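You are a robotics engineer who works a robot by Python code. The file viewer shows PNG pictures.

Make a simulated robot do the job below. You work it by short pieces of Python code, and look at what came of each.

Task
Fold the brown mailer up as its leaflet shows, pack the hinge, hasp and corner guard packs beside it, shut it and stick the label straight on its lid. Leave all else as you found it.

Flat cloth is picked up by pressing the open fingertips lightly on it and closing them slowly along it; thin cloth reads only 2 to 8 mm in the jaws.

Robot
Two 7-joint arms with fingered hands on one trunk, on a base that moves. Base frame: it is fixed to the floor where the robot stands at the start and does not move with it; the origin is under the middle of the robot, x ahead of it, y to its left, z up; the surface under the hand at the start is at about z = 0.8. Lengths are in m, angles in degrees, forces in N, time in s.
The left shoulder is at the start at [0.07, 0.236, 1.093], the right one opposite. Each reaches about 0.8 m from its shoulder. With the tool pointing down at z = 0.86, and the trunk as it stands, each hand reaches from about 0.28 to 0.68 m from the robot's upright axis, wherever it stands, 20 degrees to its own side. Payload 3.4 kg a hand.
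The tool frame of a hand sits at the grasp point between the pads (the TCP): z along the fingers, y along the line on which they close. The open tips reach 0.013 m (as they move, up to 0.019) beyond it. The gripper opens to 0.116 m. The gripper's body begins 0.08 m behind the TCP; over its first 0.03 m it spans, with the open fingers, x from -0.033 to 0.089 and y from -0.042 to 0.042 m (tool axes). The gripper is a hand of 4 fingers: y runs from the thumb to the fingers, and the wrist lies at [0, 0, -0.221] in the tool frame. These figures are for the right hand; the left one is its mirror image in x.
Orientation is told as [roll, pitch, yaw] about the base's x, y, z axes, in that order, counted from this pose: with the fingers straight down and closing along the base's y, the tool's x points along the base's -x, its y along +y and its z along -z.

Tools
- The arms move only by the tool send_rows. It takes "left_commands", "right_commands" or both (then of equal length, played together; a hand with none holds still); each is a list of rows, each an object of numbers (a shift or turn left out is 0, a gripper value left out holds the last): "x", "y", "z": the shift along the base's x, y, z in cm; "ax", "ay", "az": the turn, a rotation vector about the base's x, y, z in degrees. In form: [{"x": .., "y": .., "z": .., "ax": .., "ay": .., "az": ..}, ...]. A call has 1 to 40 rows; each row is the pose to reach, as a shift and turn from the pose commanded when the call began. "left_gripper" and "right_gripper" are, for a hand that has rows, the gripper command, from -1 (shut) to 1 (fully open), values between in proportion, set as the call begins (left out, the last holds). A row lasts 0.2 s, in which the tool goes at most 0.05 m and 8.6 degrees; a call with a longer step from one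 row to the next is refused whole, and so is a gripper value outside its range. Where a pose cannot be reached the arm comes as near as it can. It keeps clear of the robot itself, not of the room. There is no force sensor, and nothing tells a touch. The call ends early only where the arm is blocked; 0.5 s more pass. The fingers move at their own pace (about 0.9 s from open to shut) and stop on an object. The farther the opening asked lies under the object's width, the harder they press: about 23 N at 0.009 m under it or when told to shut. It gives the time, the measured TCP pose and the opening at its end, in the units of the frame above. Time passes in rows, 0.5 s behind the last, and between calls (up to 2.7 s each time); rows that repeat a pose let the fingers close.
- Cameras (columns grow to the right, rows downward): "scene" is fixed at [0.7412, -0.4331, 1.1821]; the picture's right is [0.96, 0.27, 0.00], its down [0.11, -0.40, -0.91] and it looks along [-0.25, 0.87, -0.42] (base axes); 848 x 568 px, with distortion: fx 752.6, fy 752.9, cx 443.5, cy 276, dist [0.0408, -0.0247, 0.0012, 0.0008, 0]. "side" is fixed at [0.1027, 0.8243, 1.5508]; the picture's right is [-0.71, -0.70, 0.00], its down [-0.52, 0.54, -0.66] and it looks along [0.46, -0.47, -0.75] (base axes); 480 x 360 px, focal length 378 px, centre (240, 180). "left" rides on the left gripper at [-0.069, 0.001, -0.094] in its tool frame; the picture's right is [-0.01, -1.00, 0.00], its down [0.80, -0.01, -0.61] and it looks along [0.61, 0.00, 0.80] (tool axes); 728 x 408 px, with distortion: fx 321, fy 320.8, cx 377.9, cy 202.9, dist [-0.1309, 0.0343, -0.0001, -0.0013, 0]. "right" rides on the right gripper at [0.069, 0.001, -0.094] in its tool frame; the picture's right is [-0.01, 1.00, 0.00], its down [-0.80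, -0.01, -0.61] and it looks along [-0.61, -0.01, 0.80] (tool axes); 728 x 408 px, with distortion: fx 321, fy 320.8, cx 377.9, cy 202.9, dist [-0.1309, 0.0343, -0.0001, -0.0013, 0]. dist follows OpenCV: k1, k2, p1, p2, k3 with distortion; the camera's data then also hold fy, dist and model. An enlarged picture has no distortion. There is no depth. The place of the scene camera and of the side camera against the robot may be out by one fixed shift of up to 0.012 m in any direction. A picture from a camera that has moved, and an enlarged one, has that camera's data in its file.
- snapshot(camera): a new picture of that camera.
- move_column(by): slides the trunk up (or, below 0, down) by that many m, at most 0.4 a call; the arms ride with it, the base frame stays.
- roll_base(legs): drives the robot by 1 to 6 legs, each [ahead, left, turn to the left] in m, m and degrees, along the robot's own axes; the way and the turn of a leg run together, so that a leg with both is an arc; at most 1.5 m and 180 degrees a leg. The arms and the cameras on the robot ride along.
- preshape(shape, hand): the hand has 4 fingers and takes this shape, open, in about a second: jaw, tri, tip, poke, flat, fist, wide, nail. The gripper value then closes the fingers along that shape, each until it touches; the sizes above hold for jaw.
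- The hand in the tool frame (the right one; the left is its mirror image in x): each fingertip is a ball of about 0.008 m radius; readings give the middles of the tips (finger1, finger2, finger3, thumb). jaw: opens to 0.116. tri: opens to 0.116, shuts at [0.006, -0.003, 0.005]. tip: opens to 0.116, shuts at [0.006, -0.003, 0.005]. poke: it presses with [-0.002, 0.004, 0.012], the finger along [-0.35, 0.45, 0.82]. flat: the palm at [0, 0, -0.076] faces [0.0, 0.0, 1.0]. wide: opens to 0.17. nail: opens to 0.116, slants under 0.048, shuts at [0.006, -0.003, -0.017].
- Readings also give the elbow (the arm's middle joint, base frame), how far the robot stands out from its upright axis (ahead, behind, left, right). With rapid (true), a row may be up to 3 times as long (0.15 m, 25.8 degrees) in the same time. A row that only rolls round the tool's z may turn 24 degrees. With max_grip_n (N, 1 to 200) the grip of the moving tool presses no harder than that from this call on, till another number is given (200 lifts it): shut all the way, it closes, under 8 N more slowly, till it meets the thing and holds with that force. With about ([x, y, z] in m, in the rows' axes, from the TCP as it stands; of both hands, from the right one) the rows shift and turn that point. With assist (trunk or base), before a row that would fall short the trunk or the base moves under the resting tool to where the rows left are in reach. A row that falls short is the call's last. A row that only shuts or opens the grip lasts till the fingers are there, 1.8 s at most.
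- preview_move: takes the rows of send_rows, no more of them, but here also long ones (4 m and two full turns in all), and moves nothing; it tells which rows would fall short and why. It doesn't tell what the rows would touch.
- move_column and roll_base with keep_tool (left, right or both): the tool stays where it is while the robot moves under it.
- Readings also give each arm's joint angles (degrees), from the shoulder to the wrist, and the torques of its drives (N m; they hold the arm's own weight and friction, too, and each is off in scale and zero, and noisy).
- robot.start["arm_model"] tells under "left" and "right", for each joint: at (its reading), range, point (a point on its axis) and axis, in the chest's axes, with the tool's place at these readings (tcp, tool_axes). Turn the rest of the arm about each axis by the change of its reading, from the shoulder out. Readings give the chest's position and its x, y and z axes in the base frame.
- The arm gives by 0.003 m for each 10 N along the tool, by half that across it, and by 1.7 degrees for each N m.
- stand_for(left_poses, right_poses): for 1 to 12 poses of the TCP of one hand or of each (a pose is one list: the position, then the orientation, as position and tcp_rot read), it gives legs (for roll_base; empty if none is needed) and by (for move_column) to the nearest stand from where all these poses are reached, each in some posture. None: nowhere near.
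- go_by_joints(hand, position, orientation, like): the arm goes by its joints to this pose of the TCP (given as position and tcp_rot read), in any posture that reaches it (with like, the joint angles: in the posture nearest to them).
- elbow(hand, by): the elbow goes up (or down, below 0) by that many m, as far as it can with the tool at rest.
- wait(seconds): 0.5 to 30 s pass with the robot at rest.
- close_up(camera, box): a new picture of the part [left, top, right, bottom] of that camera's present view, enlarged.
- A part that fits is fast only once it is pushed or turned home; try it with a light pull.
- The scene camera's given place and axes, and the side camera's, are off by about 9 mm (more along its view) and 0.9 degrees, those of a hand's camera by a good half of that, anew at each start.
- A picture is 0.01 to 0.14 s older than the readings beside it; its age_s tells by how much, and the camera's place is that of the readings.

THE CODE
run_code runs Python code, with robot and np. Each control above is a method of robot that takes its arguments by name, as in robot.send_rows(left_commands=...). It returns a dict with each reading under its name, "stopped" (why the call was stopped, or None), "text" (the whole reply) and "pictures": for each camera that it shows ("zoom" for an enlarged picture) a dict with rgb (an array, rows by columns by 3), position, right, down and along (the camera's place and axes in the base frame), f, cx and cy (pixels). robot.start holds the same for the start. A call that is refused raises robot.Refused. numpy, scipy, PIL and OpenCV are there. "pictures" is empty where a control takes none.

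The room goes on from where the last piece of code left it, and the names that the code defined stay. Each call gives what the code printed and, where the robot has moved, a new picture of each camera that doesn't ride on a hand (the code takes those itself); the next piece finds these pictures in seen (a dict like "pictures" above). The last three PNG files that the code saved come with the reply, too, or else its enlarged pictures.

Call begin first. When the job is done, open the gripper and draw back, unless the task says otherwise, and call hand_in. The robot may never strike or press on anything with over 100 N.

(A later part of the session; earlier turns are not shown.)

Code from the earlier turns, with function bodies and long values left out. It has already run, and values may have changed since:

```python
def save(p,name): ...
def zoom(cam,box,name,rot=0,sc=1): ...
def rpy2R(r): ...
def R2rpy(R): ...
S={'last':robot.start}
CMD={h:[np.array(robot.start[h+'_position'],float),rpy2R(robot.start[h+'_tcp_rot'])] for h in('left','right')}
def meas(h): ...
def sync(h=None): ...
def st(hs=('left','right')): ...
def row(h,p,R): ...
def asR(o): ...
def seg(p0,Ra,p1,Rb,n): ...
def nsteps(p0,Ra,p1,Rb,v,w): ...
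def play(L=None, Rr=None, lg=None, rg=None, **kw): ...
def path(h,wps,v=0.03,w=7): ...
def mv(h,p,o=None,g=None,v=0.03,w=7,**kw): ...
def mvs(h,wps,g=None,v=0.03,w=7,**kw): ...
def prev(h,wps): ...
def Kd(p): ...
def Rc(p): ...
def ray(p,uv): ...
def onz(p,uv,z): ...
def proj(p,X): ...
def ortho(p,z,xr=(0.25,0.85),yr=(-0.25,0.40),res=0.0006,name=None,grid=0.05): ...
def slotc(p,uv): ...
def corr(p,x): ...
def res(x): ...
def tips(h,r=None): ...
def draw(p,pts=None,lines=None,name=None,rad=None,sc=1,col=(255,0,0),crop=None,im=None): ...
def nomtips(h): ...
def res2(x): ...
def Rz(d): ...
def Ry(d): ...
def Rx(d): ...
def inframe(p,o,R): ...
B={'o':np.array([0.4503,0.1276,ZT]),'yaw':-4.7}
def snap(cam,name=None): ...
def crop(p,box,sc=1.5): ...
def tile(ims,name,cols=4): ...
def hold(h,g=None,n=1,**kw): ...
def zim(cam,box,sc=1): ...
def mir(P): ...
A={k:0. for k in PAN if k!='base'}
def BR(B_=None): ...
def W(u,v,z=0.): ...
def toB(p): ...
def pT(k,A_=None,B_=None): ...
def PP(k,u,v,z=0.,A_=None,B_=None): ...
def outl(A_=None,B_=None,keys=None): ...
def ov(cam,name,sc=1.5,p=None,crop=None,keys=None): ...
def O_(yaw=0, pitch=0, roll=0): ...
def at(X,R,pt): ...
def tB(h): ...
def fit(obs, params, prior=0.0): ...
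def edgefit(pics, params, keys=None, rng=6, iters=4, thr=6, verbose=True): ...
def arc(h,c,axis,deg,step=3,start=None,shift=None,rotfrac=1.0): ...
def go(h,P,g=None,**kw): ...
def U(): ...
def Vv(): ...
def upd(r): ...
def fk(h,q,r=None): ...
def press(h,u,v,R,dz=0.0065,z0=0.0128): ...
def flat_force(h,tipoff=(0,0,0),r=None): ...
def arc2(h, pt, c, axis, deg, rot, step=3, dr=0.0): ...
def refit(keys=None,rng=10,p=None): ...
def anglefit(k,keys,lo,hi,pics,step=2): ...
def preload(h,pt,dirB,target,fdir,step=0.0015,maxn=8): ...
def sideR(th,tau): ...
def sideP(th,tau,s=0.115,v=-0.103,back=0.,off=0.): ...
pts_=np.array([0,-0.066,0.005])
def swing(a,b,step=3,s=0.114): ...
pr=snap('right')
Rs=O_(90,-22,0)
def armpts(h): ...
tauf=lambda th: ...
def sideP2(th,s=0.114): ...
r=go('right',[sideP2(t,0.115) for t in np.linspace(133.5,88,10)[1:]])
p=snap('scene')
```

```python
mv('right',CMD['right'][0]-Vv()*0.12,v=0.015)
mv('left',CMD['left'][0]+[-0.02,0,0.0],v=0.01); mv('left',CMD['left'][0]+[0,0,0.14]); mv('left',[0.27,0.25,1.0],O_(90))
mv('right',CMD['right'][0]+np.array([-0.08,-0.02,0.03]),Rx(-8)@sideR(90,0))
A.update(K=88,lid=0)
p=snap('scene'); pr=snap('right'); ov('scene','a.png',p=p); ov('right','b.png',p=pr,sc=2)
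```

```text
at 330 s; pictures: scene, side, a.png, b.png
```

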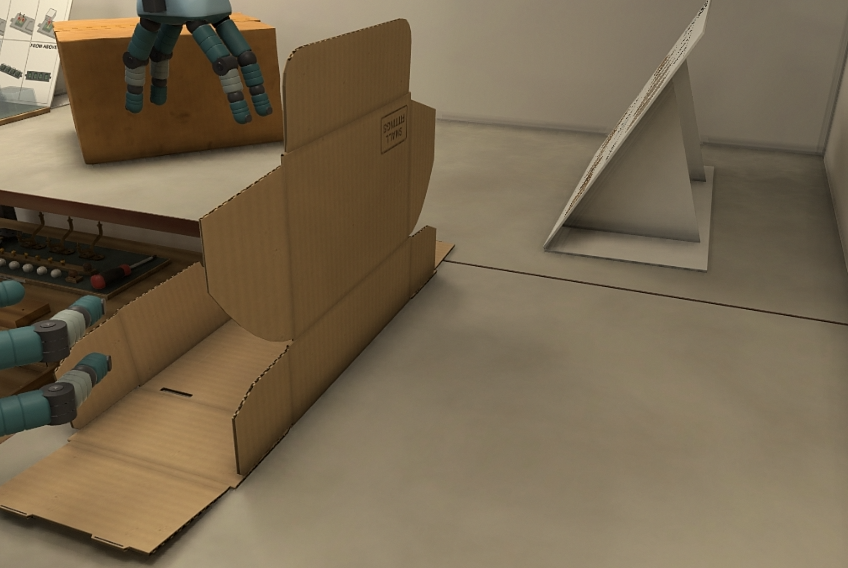

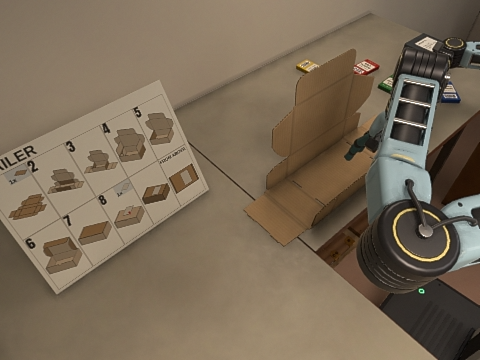

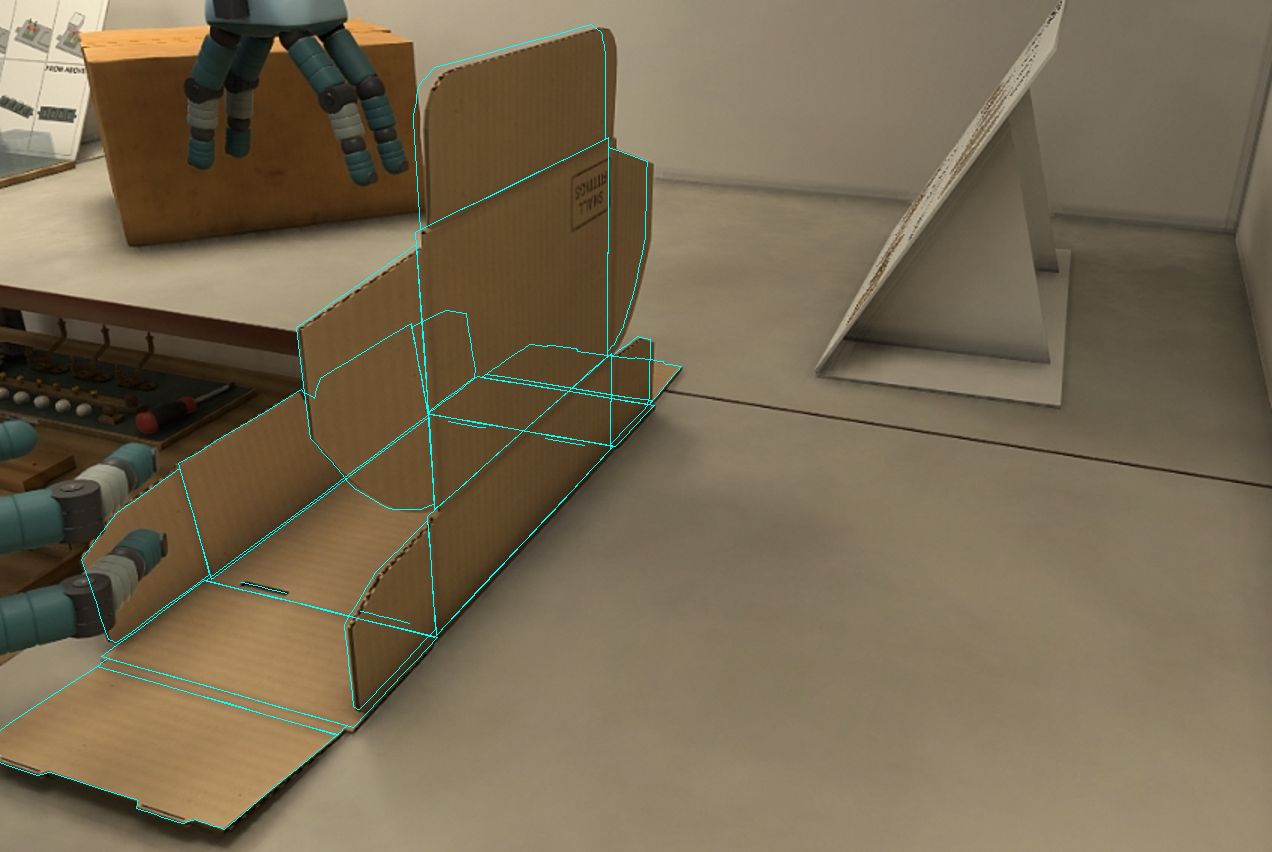

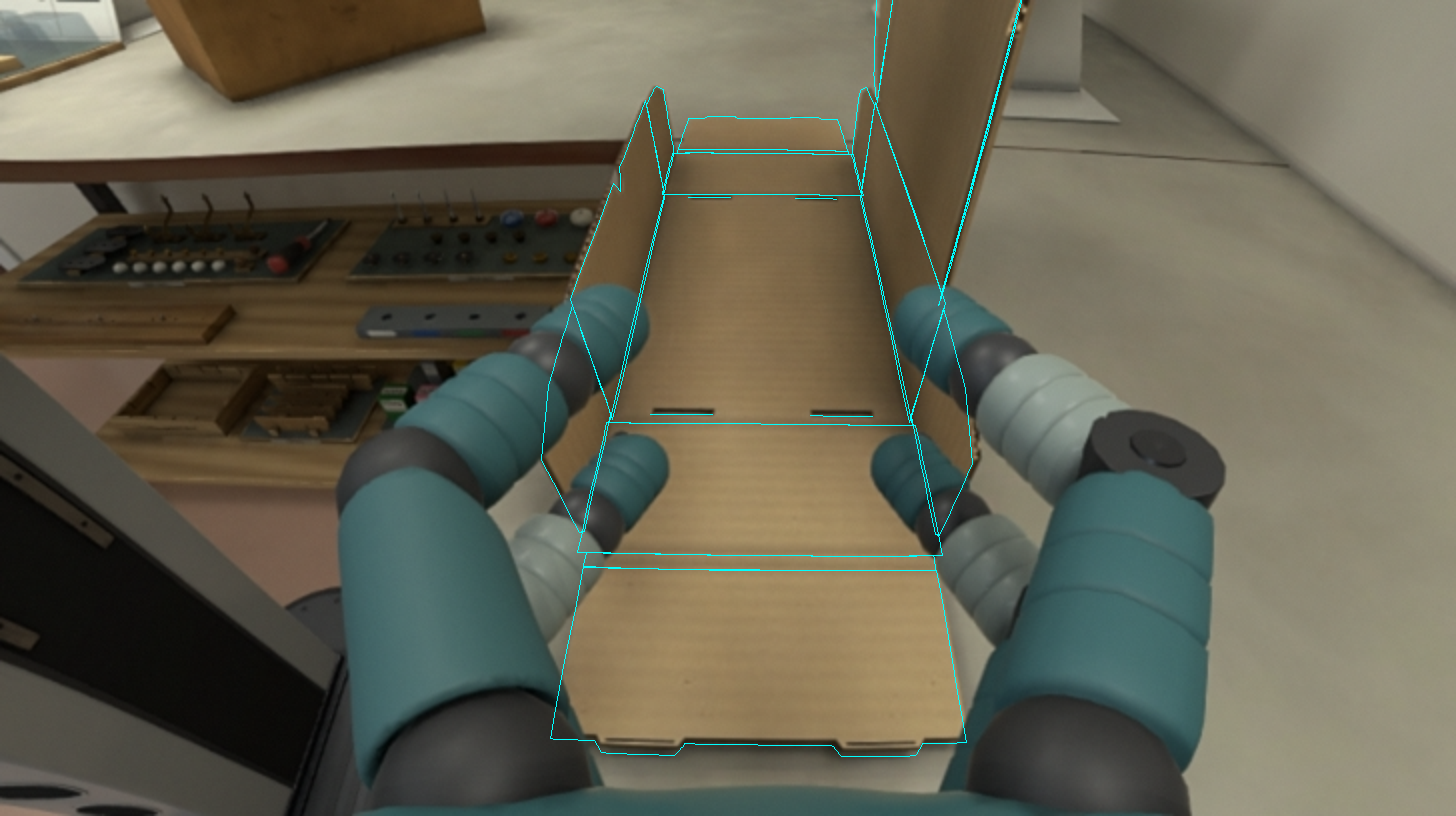

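```python
A.update(K=87.7,lid=-0.5)
mv('right',CMD['right'][0]+np.array([0,-0.05,0.03]))
def frontP(th,r_,tilt,v=0.0):
    R=O_(90,tilt,0); t=np.radians(th); return (at(W(-0.077-r_*np.cos(t),v,-0.0015+r_*np.sin(t)),R,[0,0,0.004]),R)
mvs('left',[frontP(85,0.13,-5)],g=-0.3); mvs('left',[frontP(85,0.058,-5)],v=0.015); print(tB('left'))
r=hold('left',-1,3,max_grip_n=25)
r=mvs('left',[frontP(85,0.055,-5)],v=0.003)
r=go('left',[frontP(t,0.055,np.interp(t,[85,130],[-5,14])) for t in np.linspace(85,131,12)[1:]]); print(tB('left'),flat_force('left'))
pr=snap('right'); p=snap('scene'); print(anglefit('F',['F','eFR','eFL'],115,140,[pr],1)); ov('scene','a.png',p=p); ov('right','b.png',p=pr,sc=2)
```

```text
[[-0.1085  0.0177  0.0548]
 [-0.1084 -0.0198  0.0548]
 [-0.0521 -0.0206  0.059 ]
 [-0.0529  0.0175  0.0595]]
[[-0.0445  0.0197  0.0472]
 [-0.0452 -0.0194  0.0456]
 [-0.0325 -0.0196  0.0429]
 [-0.0339  0.0188  0.0418]] [ 4.5  0.1 -1.1]
128.0
at 341 s; pictures: scene, side, a.png, b.png
```

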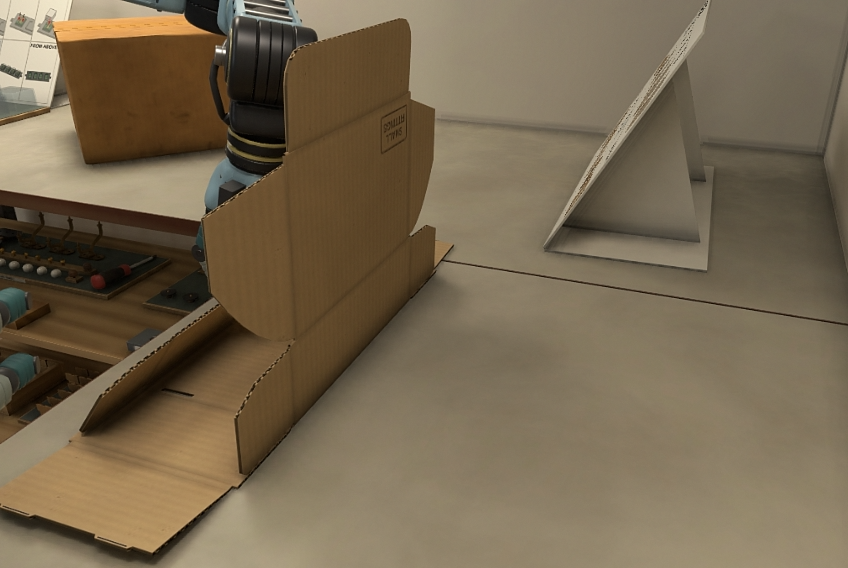

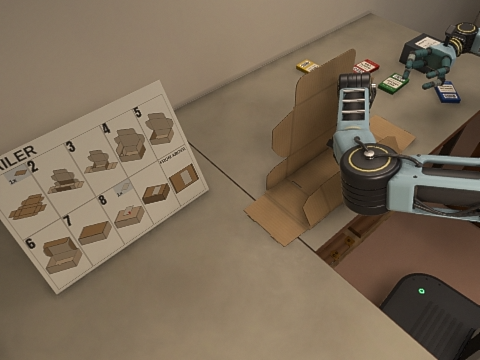

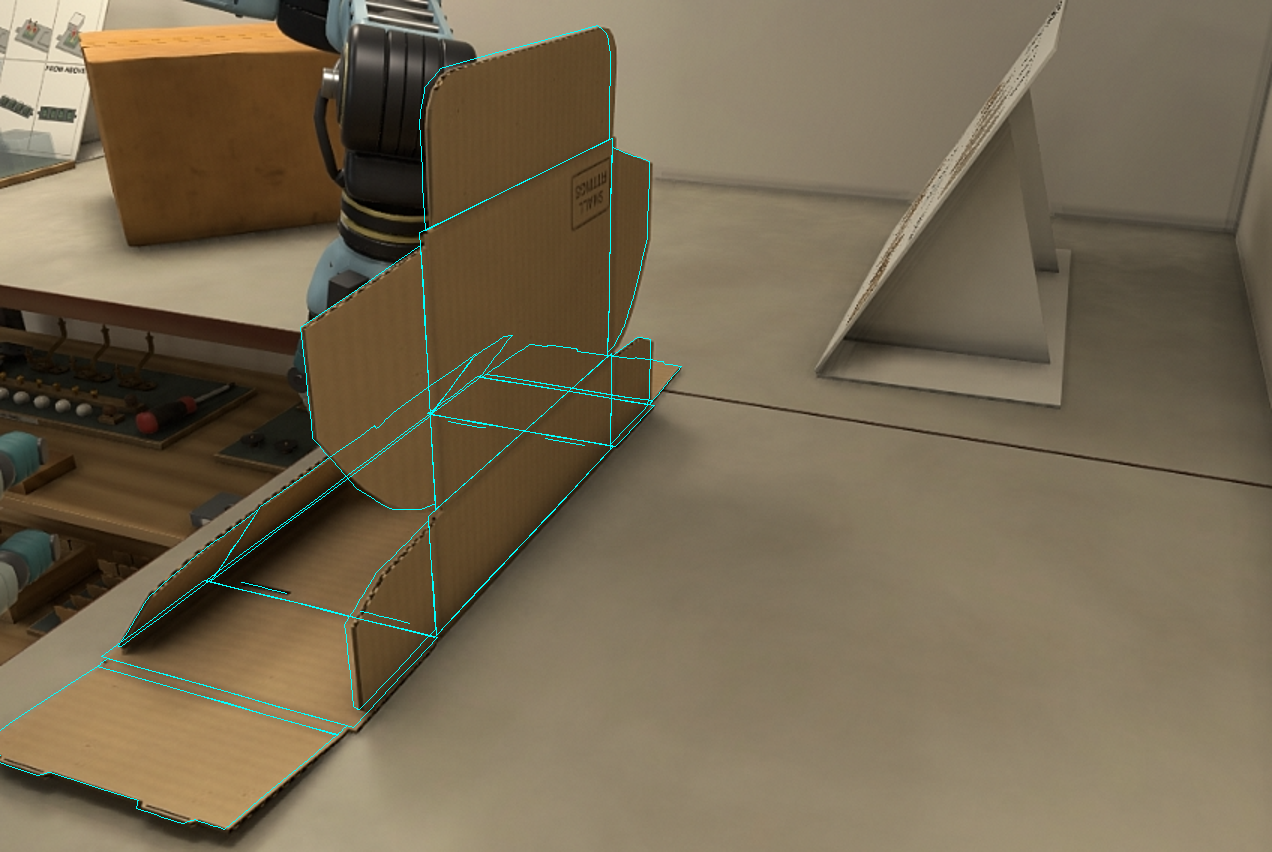

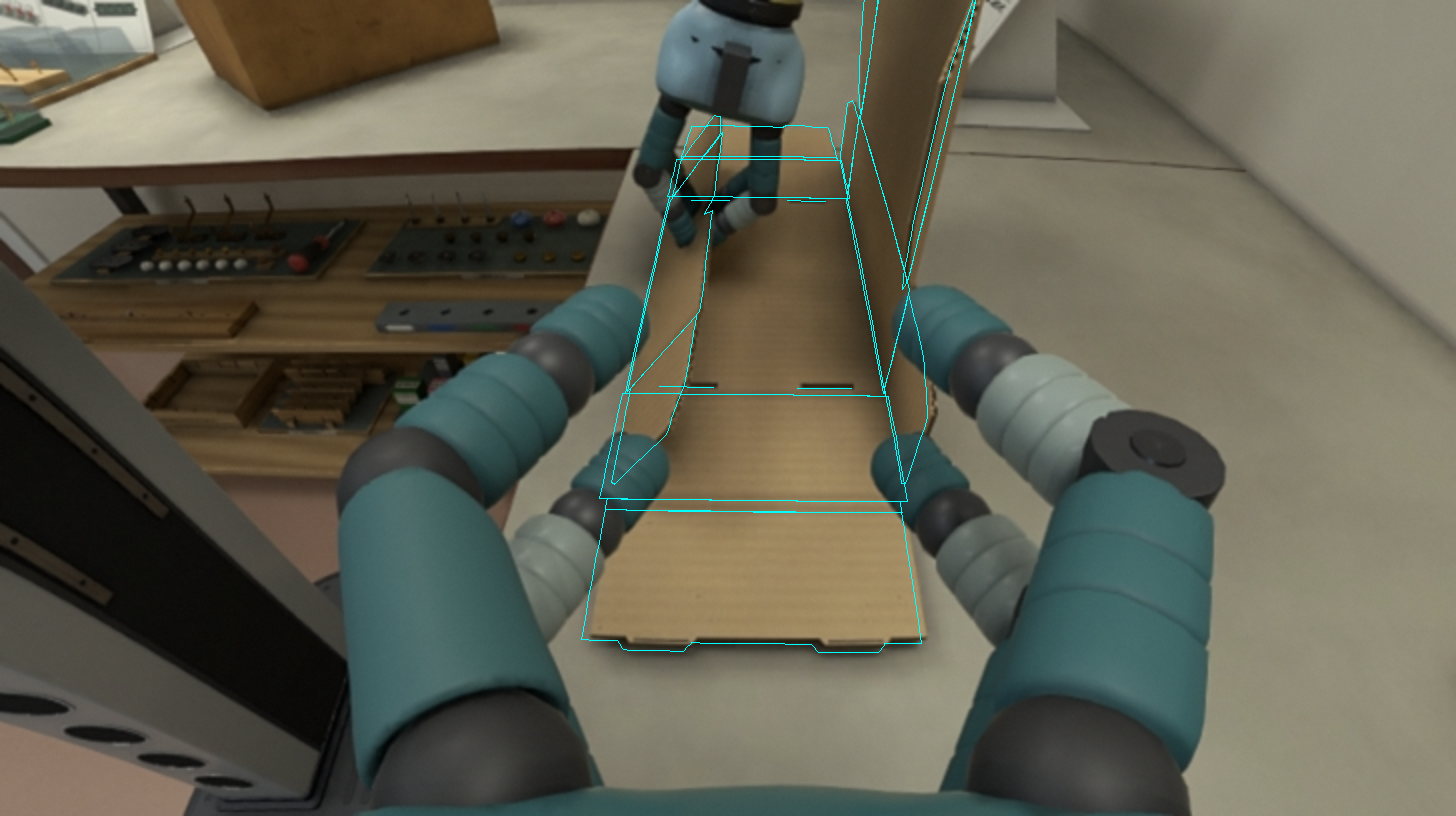

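```python
r=go('left',[frontP(133.5,0.055,15)]*2)
r=go('left',[frontP(t,0.057,np.interp(t,[85,130],[-5,14])) for t in np.linspace(133,89,10)[1:]])
hold('left',-0.3,3); mv('left',CMD['left'][0]+[0,0,0.07],v=0.015)
pr=snap('right'); p=snap('scene'); edgefit([p,pr],['x','y','yaw'],keys=['iR','oR','iL'],rng=6); print(anglefit('F',['F','eFR','eFL'],75,100,[pr,p],0.5)); ov('scene','a.png',p=p); ov('right','b.png',p=pr,sc=2)
```

```text
edgefit {'x': 0.4091, 'y': 0.1472, 'yaw': -4.8016} 77 med 0.5
86.5
at 347 s; pictures: scene, side, a.png, b.png
```

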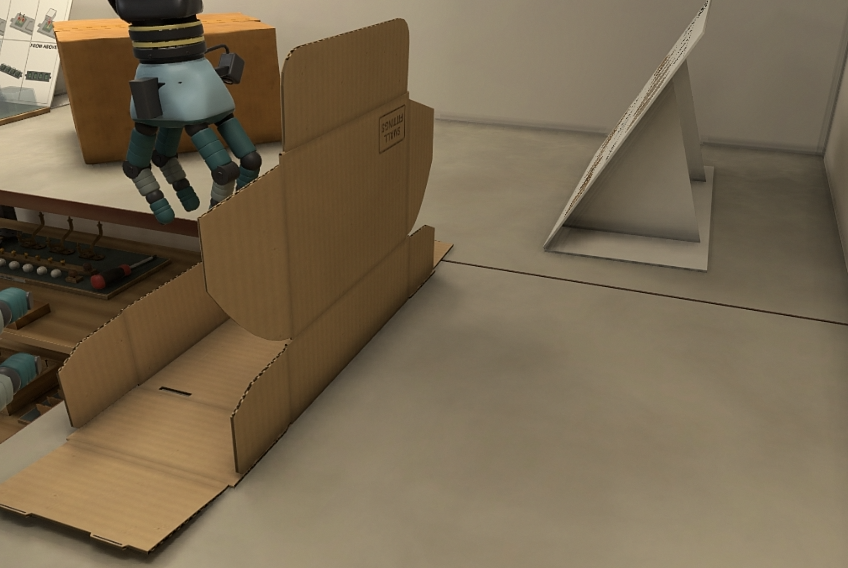

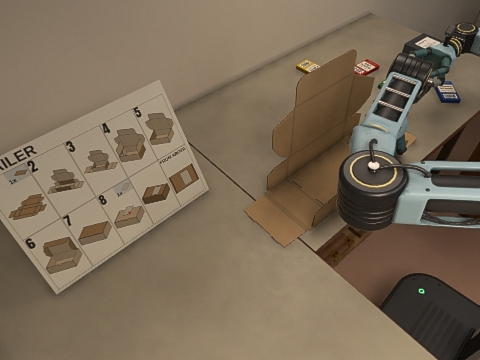

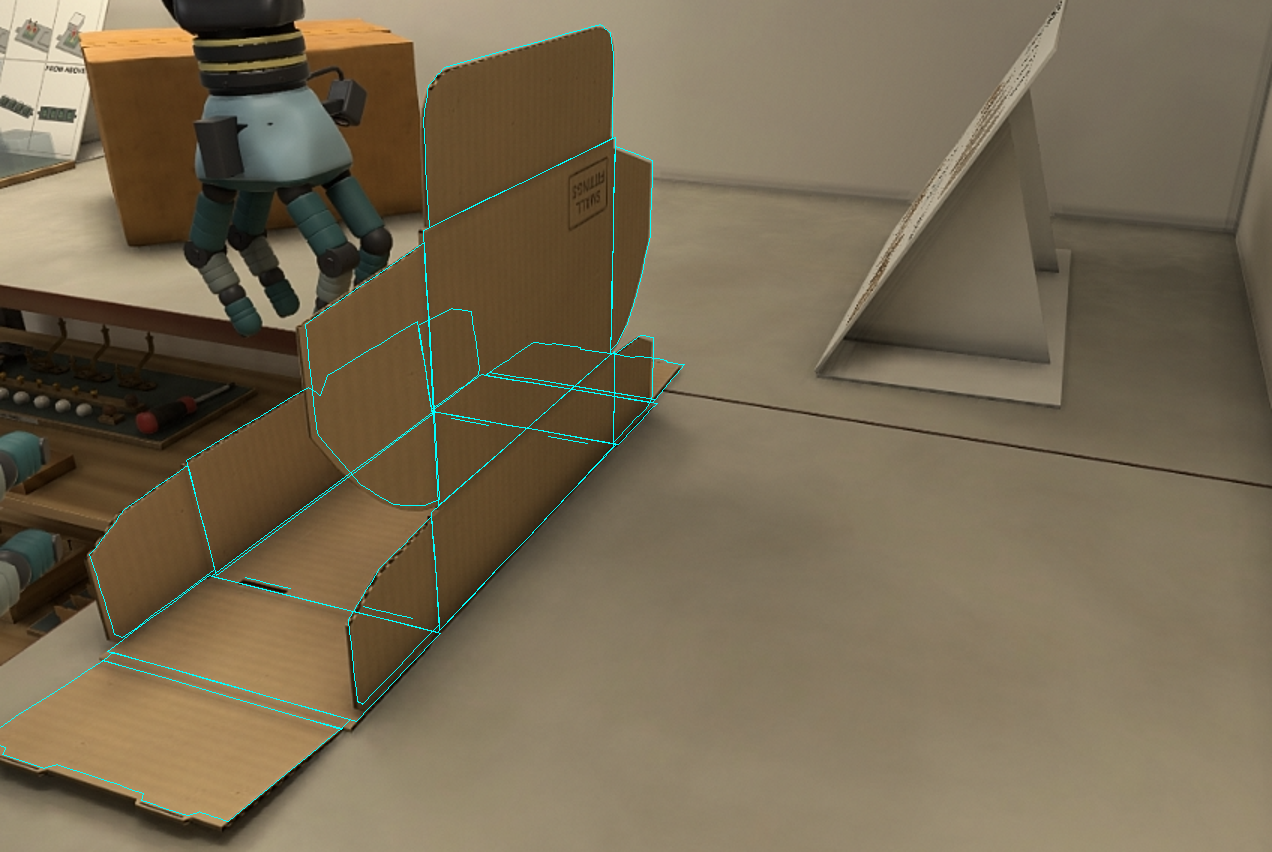

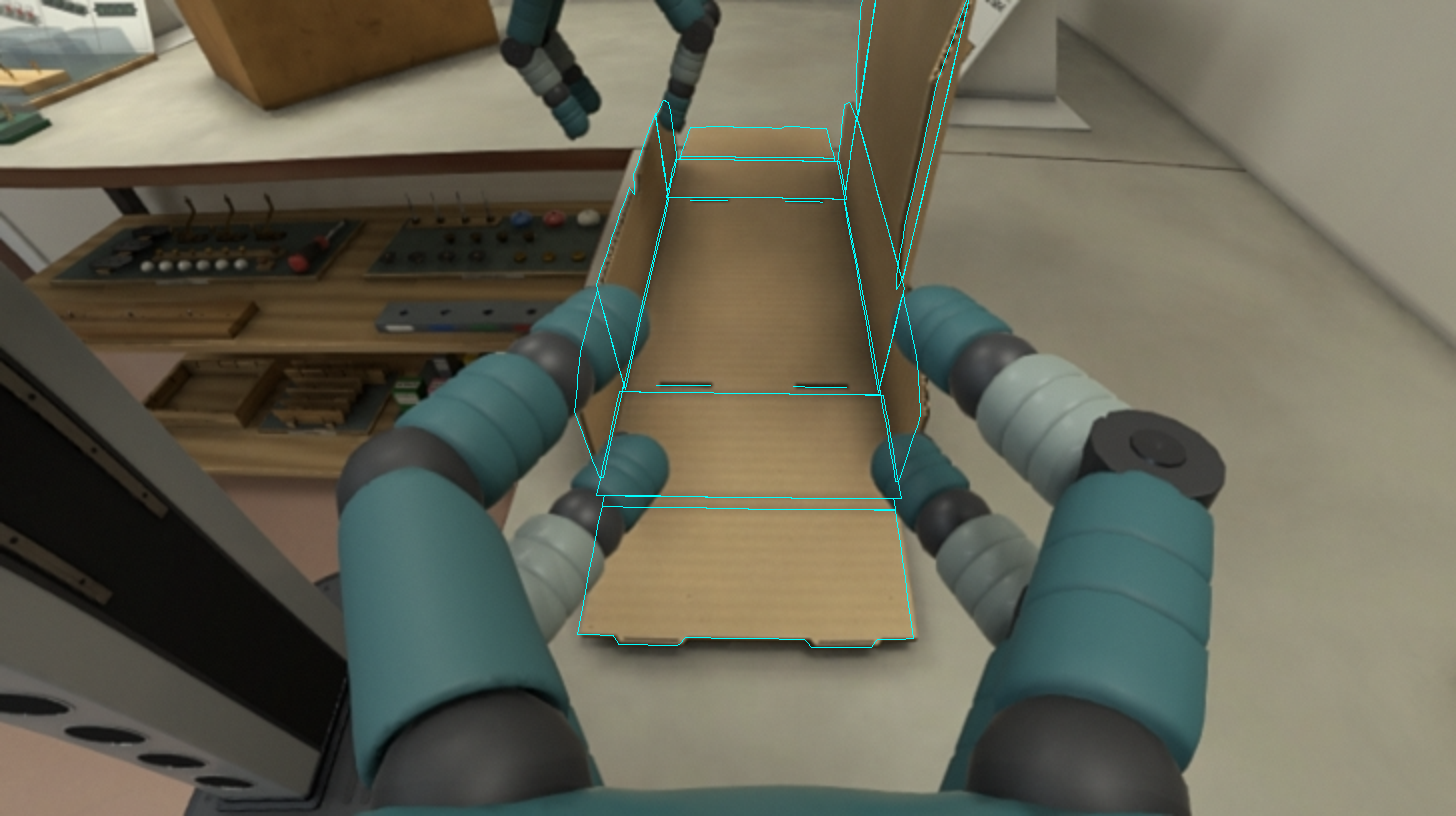

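```python
mv('right',[0.36,-0.2,1.0],O_(0,0,20))
r=upd(robot.move_column(by=0.10)); r=upd(robot.roll_base(legs=[[0.05,0,0]])); sync()
B['o'][:2]=[0.4078,0.1432]; A['F']=87.5
p=snap('scene'); edgefit([p],['x','y','yaw'],keys=['iR','oR','iL','eFR','eKL'],rng=5); print(anglefit('dR',['dR'],5,40,[p],1))
def holder(h='left',v=0.02,u=-0.004,dz=0.009,yaw=90,g=0.55):
    R=O_(yaw); mv(h,W(u,v,0.12),R,g=g); mv(h,W(u,v,0.025),v=0.02); mv(h,W(u,v,0.0128-dz),v=0.005)
holder()
def dustP(side,a,up=0.,r_=0.036,s=0.262,tilt=0):
    sg=1 if side=='L' else -1; A_=dict(A); A_['d'+side]=a; Rp,t=pT('d'+side,A_); X=t+Rp@np.array([s,sg*(0.111+r_),-0.0015])
    z=-Rp[:,0]; x=Rp[:,1]*sg*(1 if side=='R' else -1); R=np.c_[x,np.cross(z,x),z]
    return (X-z*(0.004+up),R)
prev('right',[([0.42,-0.08,1.1],O_(68)),dustP('R',22,0.07),dustP('R',22),dustP('R',-27)]); st()
```

```text
edgefit {'x': 0.407, 'y': 0.1451, 'yaw': -4.4903} 38 med 0.29
21.0
every row is in reach
right fingertips at the last pose, as now bent (base frame): [[0.477, -0.036, 0.985], [0.463, 0.0, 0.986], [0.52, 0.023, 0.984], [0.534, -0.012, 0.982]]
left [0.406, 0.1645, 0.8135] [-0.3, 0.0, 85.4] gap 0.0884 err [ 1.4 -0.8  7.7] q [60.9, 34.3, -94.9, 92.9, -116.4, 70.6, 59.4] elb [0.2569, 0.4103, 1.1472]
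right [0.407, -0.1994, 1.0999] [20.2, -0.2, -4.7] gap 0.0455 err [-2.  -0.4  0.8] q [51.5, 66.0, -38.1, 114.1, 96.5, -95.5, -42.0] elb [0.1636, -0.4381, 1.2056]
at 359 s; pictures: scene, side
```

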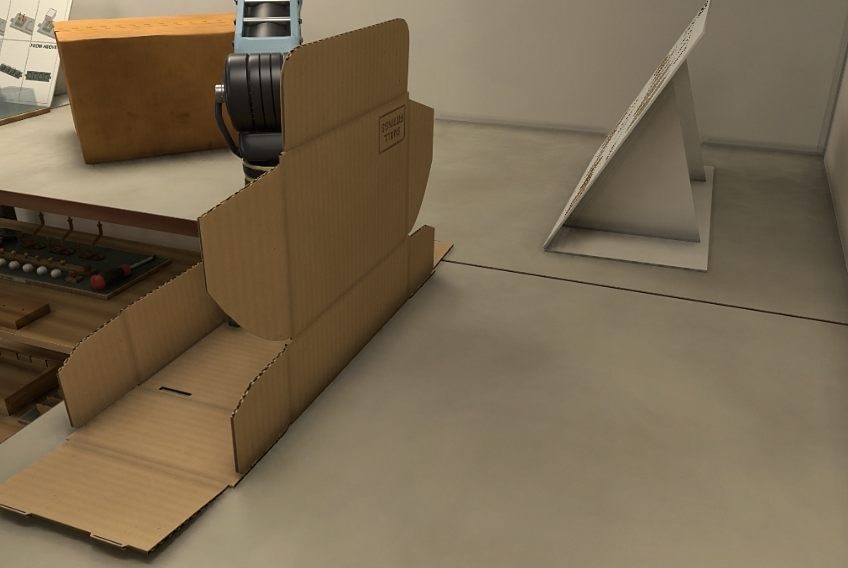

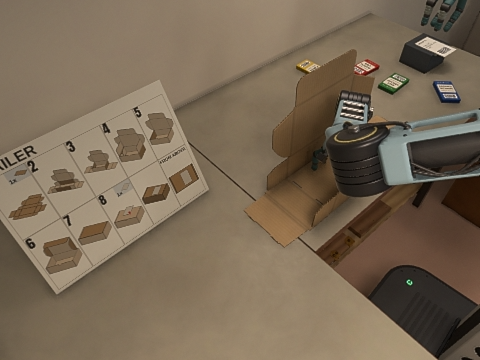

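```python
dp=lambda a,up=0: dustP('R',a,up,r_=0.040)
mvs('right',[([0.40,-0.10,1.1],O_(68)),dp(21,0.06)],g=-0.3); mvs('right',[dp(21)],v=0.012)
ims=[crop(snap('scene'),(100,0,550,400),1)]
hold('right',-1,3,max_grip_n=20)
r=go('right',[dp(a) for a in np.linspace(21,-30,12)[1:]]); print(r['right_tcp_rot'],r['right_joint angles'],r['right_joint torques'])
ims.append(crop(snap('scene'),(100,0,550,400),1))
r=go('right',[dp(a) for a in np.linspace(-30,-2,7)[1:]]); hold('right',-0.3,3); mvs('right',[dp(-2,0.07)],v=0.015)
p=snap('scene'); print(anglefit('dR',['dR'],-20,25,[p],1)); ims.append(draw(p,lines=outl(keys=['dR','lid','T']),col=(0,255,255)).crop((100,0,550,400)))
tile(ims,'a.png',3)
```

```text
[2.6, -1.7, 115.4] [79.3, 16.3, -84.2, 71.8, 82.1, -90.9, -150.2] [20.13, -2.13, 6.57, 2.83, 0.01, 0.45, -0.06]
-2.0
at 377 s; pictures: scene, side, a.png
```

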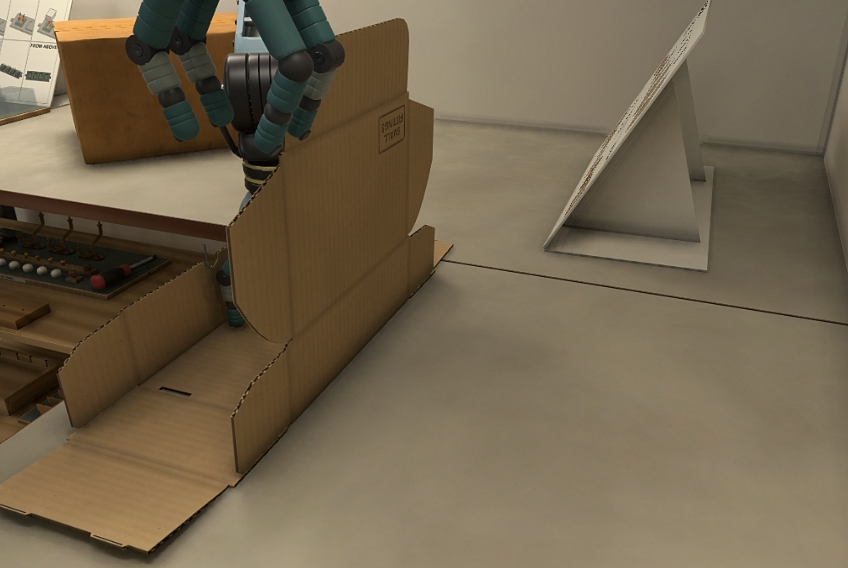

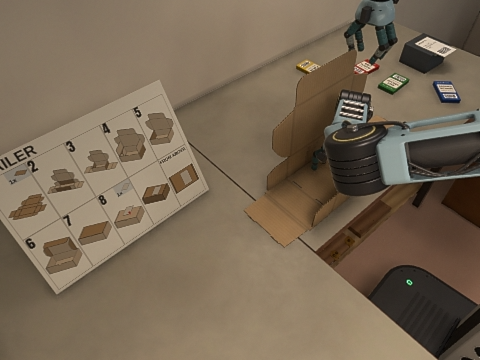

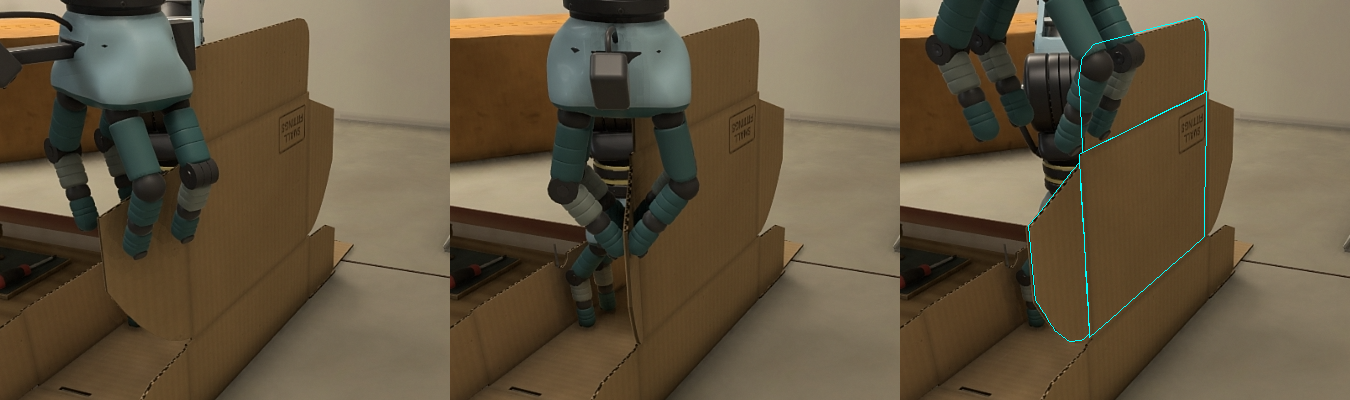

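```python
def TR(z,x):
    z=np.array(z,float); z/=np.linalg.norm(z); x=np.array(x,float); x=x-z*(x@z); x/=np.linalg.norm(x); return Rz(B['yaw'])@np.c_[x,np.cross(z,x),z]
mv('right',CMD['right'][0]+[-0.05,-0.12,0.02]); mv('right',[0.40,-0.2,1.05],O_(0,0,20),g=-1)
mv('left',W(-0.004,0.02,0.13),v=0.02)
r=upd(robot.move_column(by=-0.09)); sync()
holder(v=0.04,u=-0.008)
def earP(k,a,r_=0.058,zc=0.047,el=25,extra=0.,out=0.):
    su=1 if k[1]=='K' else -1; sv=1 if k[2]=='L' else -1; t=np.radians(a)
    d=np.array([-su*np.sin(t),sv*np.cos(t),0]); n=np.array([su*np.cos(t),sv*np.sin(t),0])
    X=np.array([su*0.0775,sv*0.1185,zc])+d*r_+n*(0.0095+0.005*abs(np.cos(t))+extra)+np.array([0,sv*out,0])
    e=np.radians(el); R=TR([0,-sv*np.cos(e),-np.sin(e)],[0,0,1] if sv<0 else [0,0,-1])
    return (at(W(*X),R,[0.019 if sv<0 else -0.019,0,0.004]),R)
P0=earP('eKR',0,extra=0.018,out=0.04,zc=0.09)
prev('right',[([0.42,-0.15,1.0],O_(-80,0,40)),P0,earP('eKR',0,extra=0.018),earP('eKR',60),earP('eKR',132)])
```

```text
every row is in reach
right fingertips at the last pose, as now bent (base frame): [[0.428, 0.053, 0.848], [0.428, 0.038, 0.814], [0.419, 0.039, 0.814], [0.419, 0.053, 0.849]]
at 391 s; pictures: scene, side
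```

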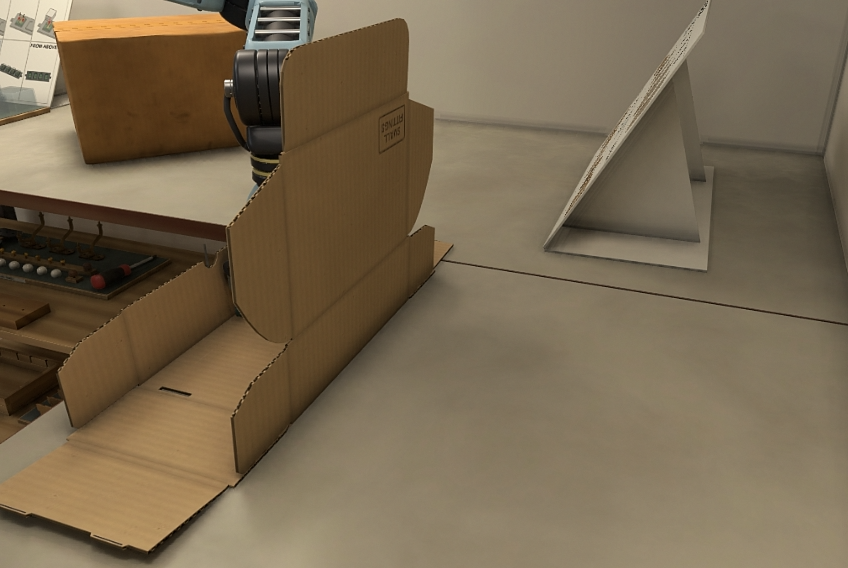

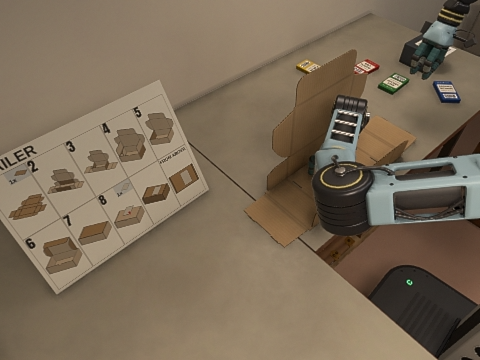

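```python
mvs('right',[([0.42,-0.15,1.0],O_(-80,0,40)),P0]); mvs('right',[earP('eKR',0,extra=0.018)],v=0.015)
ims=[crop(snap('scene'),(0,100,550,568),0.9)]
for a0,a1 in ((-8,45),(45,90)):
    r=go('right',[earP('eKR',a) for a in np.linspace(a0,a1,9)[1:]]); print(flat_force('right'),tB('right')[0])
    ims.append(crop(snap('scene'),(0,100,550,568),0.9))
A['eKR']=90; tile(ims,'a.png',3); ov('right','b.png')
```

```text
[-3.5 -0.5 -1. ] [ 0.0492 -0.1687  0.0479]
[-0.2 -0.5 -1.2] [ 0.0223 -0.1291  0.0476]
at 401 s; pictures: scene, side, a.png, b.png
```

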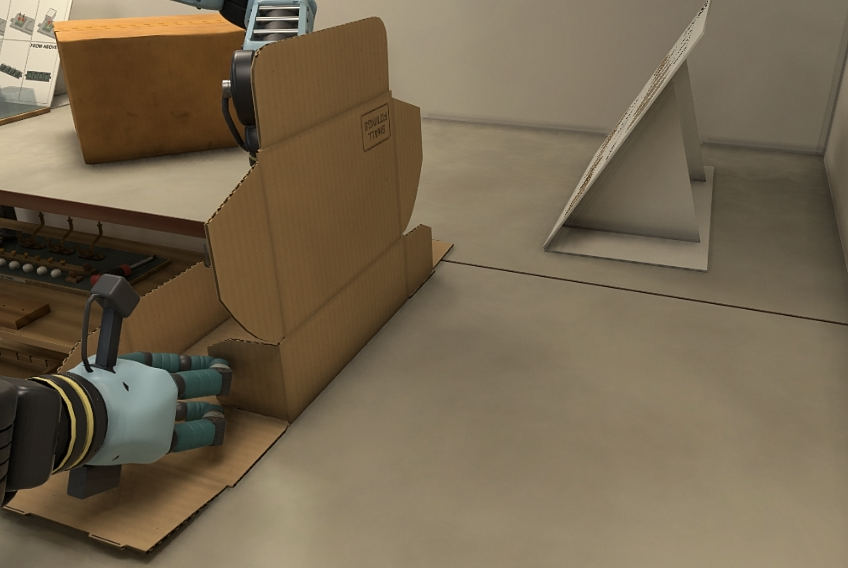

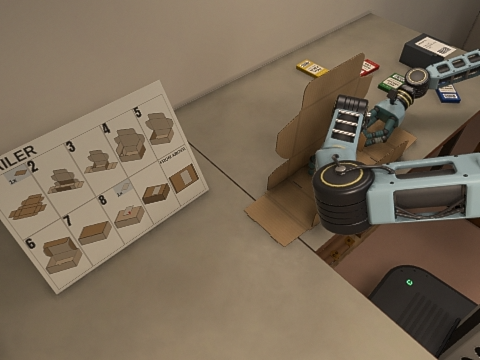

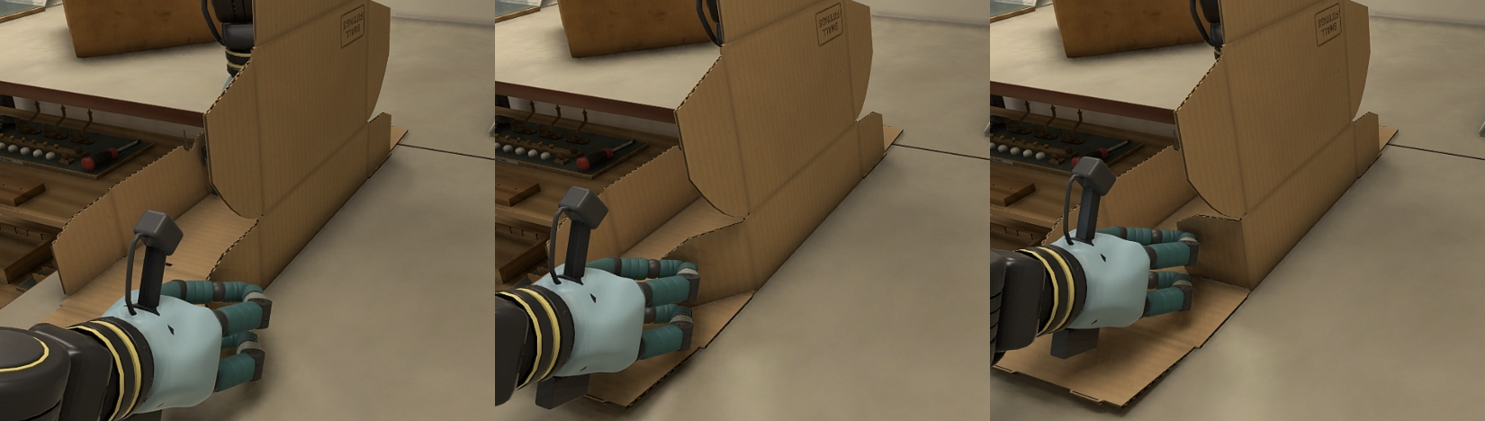

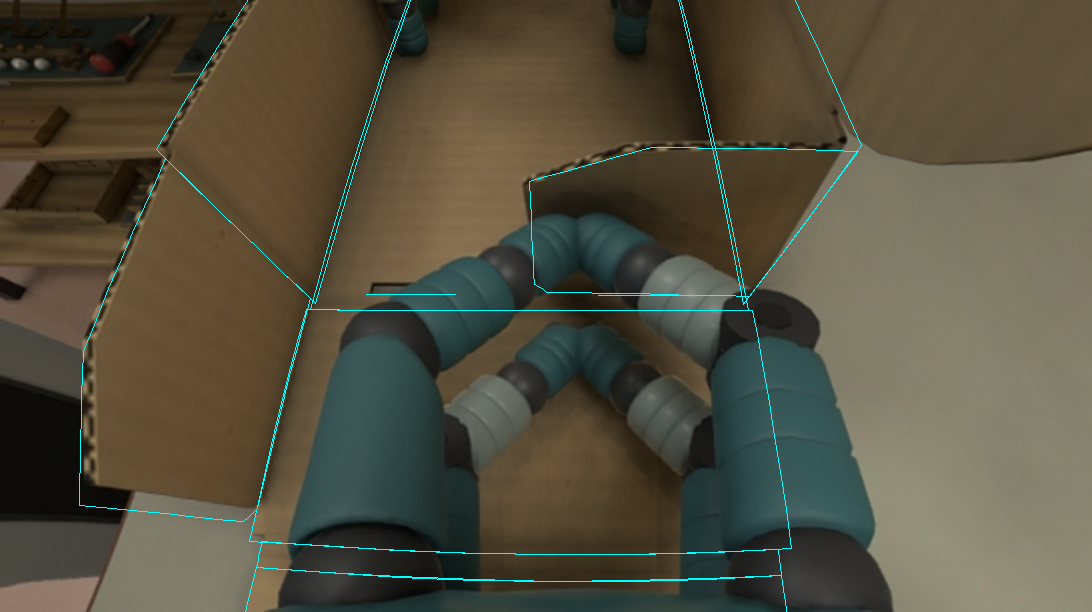

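```python
r=go('right',[earP('eKR',a) for a in np.linspace(90,133,9)[1:]]); print(flat_force('right'),tB('right')[0])
A['eKR']=132; ov('right','a.png')
r=go('right',[earP('eKR',a) for a in np.linspace(133,80,8)[1:]]); mvs('right',[earP('eKR',90,r_=0.077,out=0.05,zc=0.08)],g=0.6)
A['eKR']=90; ov('right','b.png',sc=2)
```

```text
[ 0.9 -0.7 -1.6] [ 0.0281 -0.0883  0.0473]
at 406 s; pictures: scene, side, a.png, b.png
```

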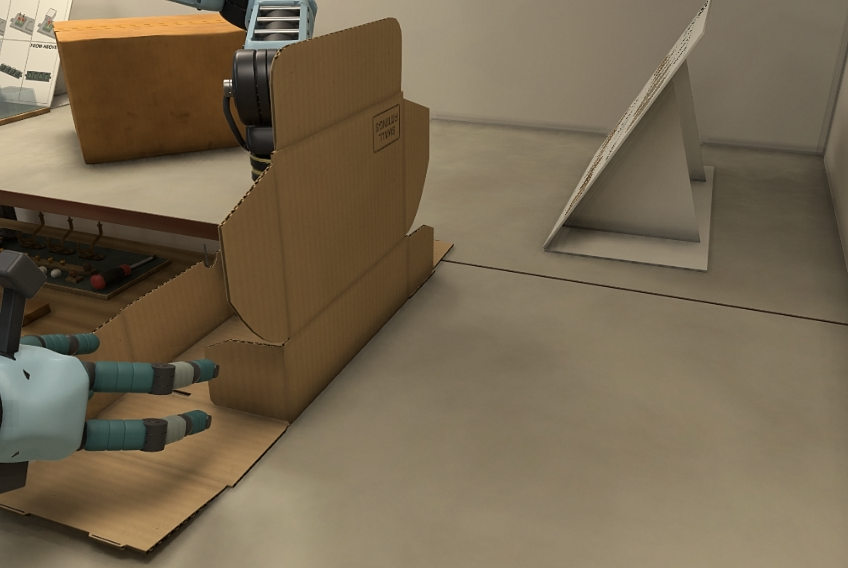

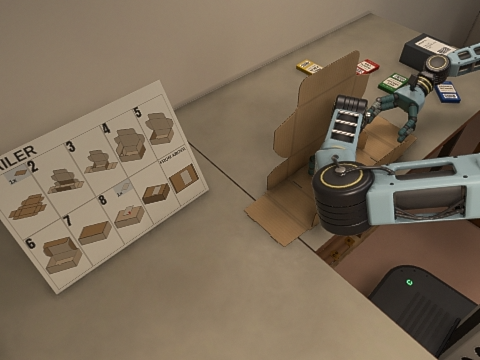

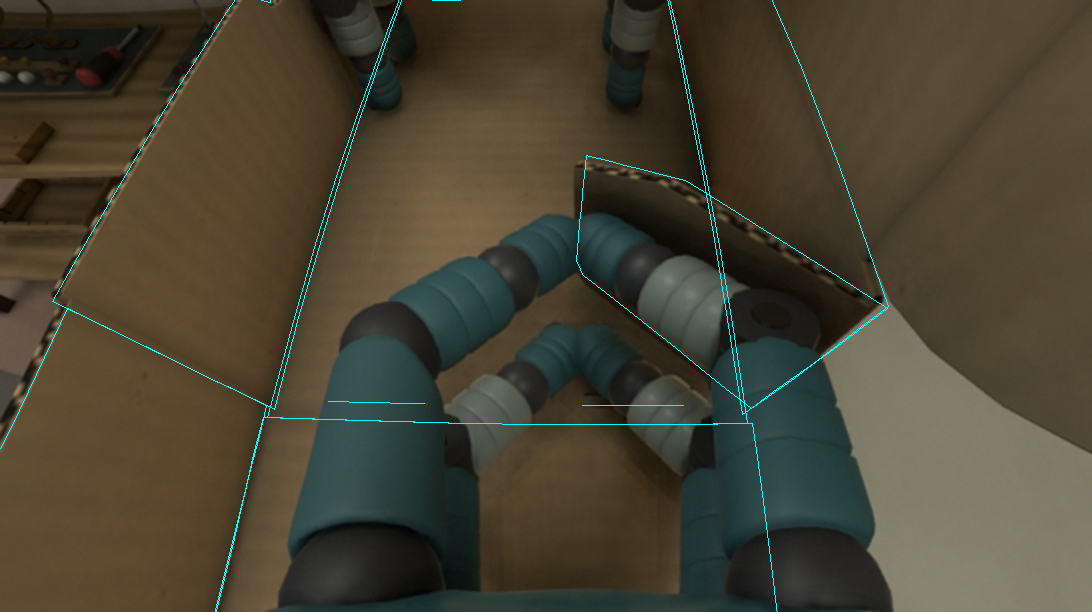

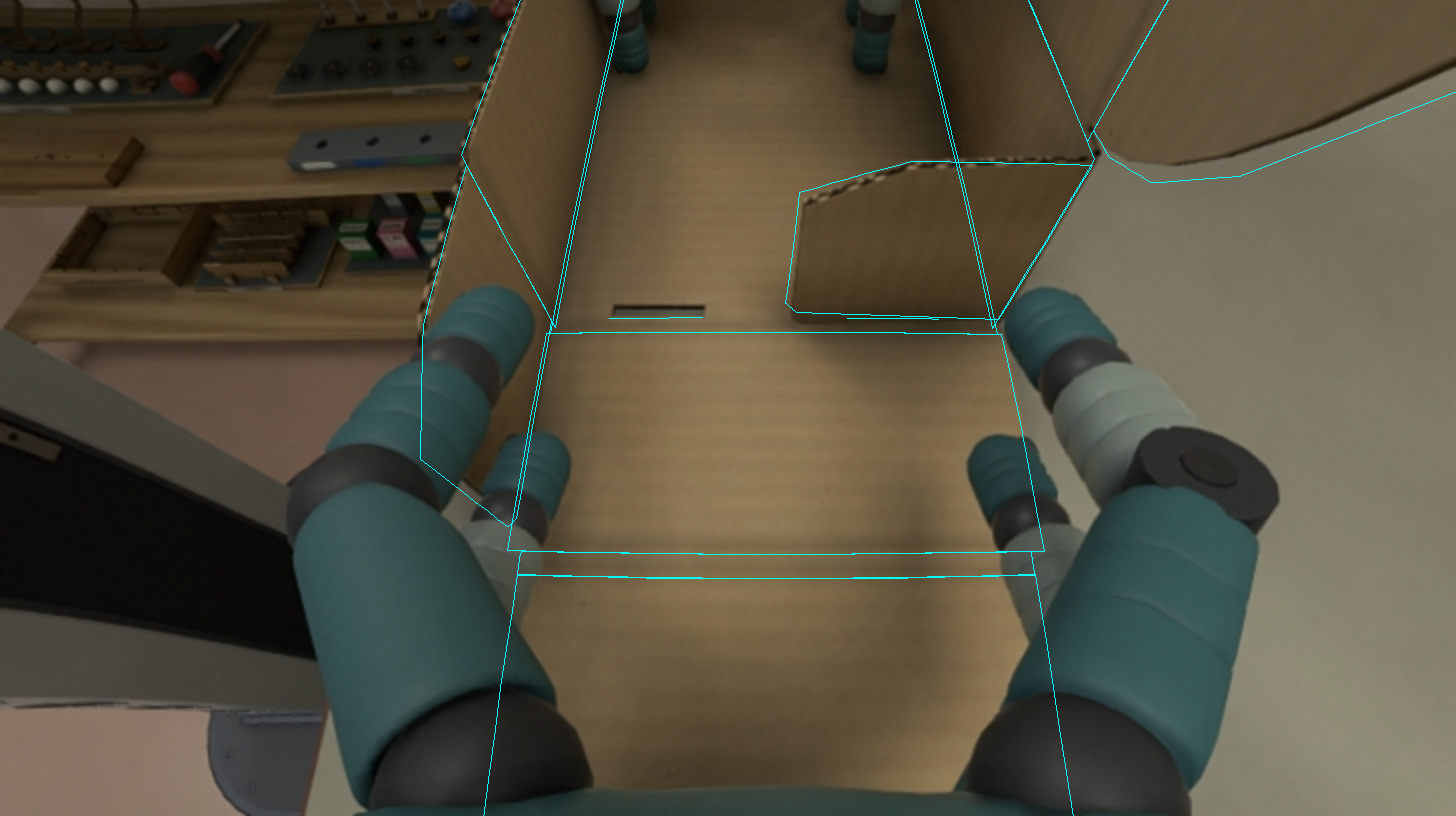

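```python
mvs('right',[earP('eKR',90,out=0.04,zc=0.06)],g=-1); hold('right',-1,2)
mvs('right',[earP('eKR',80)],v=0.015)
r=go('right',[earP('eKR',a) for a in np.linspace(80,140,11)[1:]]); print(flat_force('right'),tB('right')[0])
r=go('right',[earP('eKR',a) for a in np.linspace(140,80,8)[1:]]); mvs('right',[earP('eKR',90,r_=0.077,out=0.05,zc=0.08)])
hold('right',0.6,2)
A['eKR']=90; A['K']=89; ov('right','b.png',sc=2)
def earTop(k,a,up=0.,r_=0.042,zc=0.046):
    su=1 if k[1]=='K' else -1; sv=1 if k[2]=='L' else -1; t=np.radians(a)
    d=np.array([-su*np.sin(t),sv*np.cos(t),0]); X=np.array([su*0.0785,sv*0.1185,zc+up])+d*r_
    R=TR([0,0,-1],-d if sv<0 else d); return (at(W(*X),R,[0,0,0.004]),R)
prev('right',[(W(-0.03,-0.22,0.16),O_(-90,0,20)),earTop('eFR',0,0.08),earTop('eFR',0),earTop('eFR',70),earTop('eFR',137)])
```

```text
[ 1.2 -0.7 -1.5] [ 0.0358 -0.0834  0.0459]
every row is in reach
right fingertips at the last pose, as now bent (base frame): [[0.298, 0.088, 0.846], [0.326, 0.113, 0.846], [0.399, 0.034, 0.846], [0.371, 0.008, 0.846]]
at 416 s; pictures: scene, side, b.png
```

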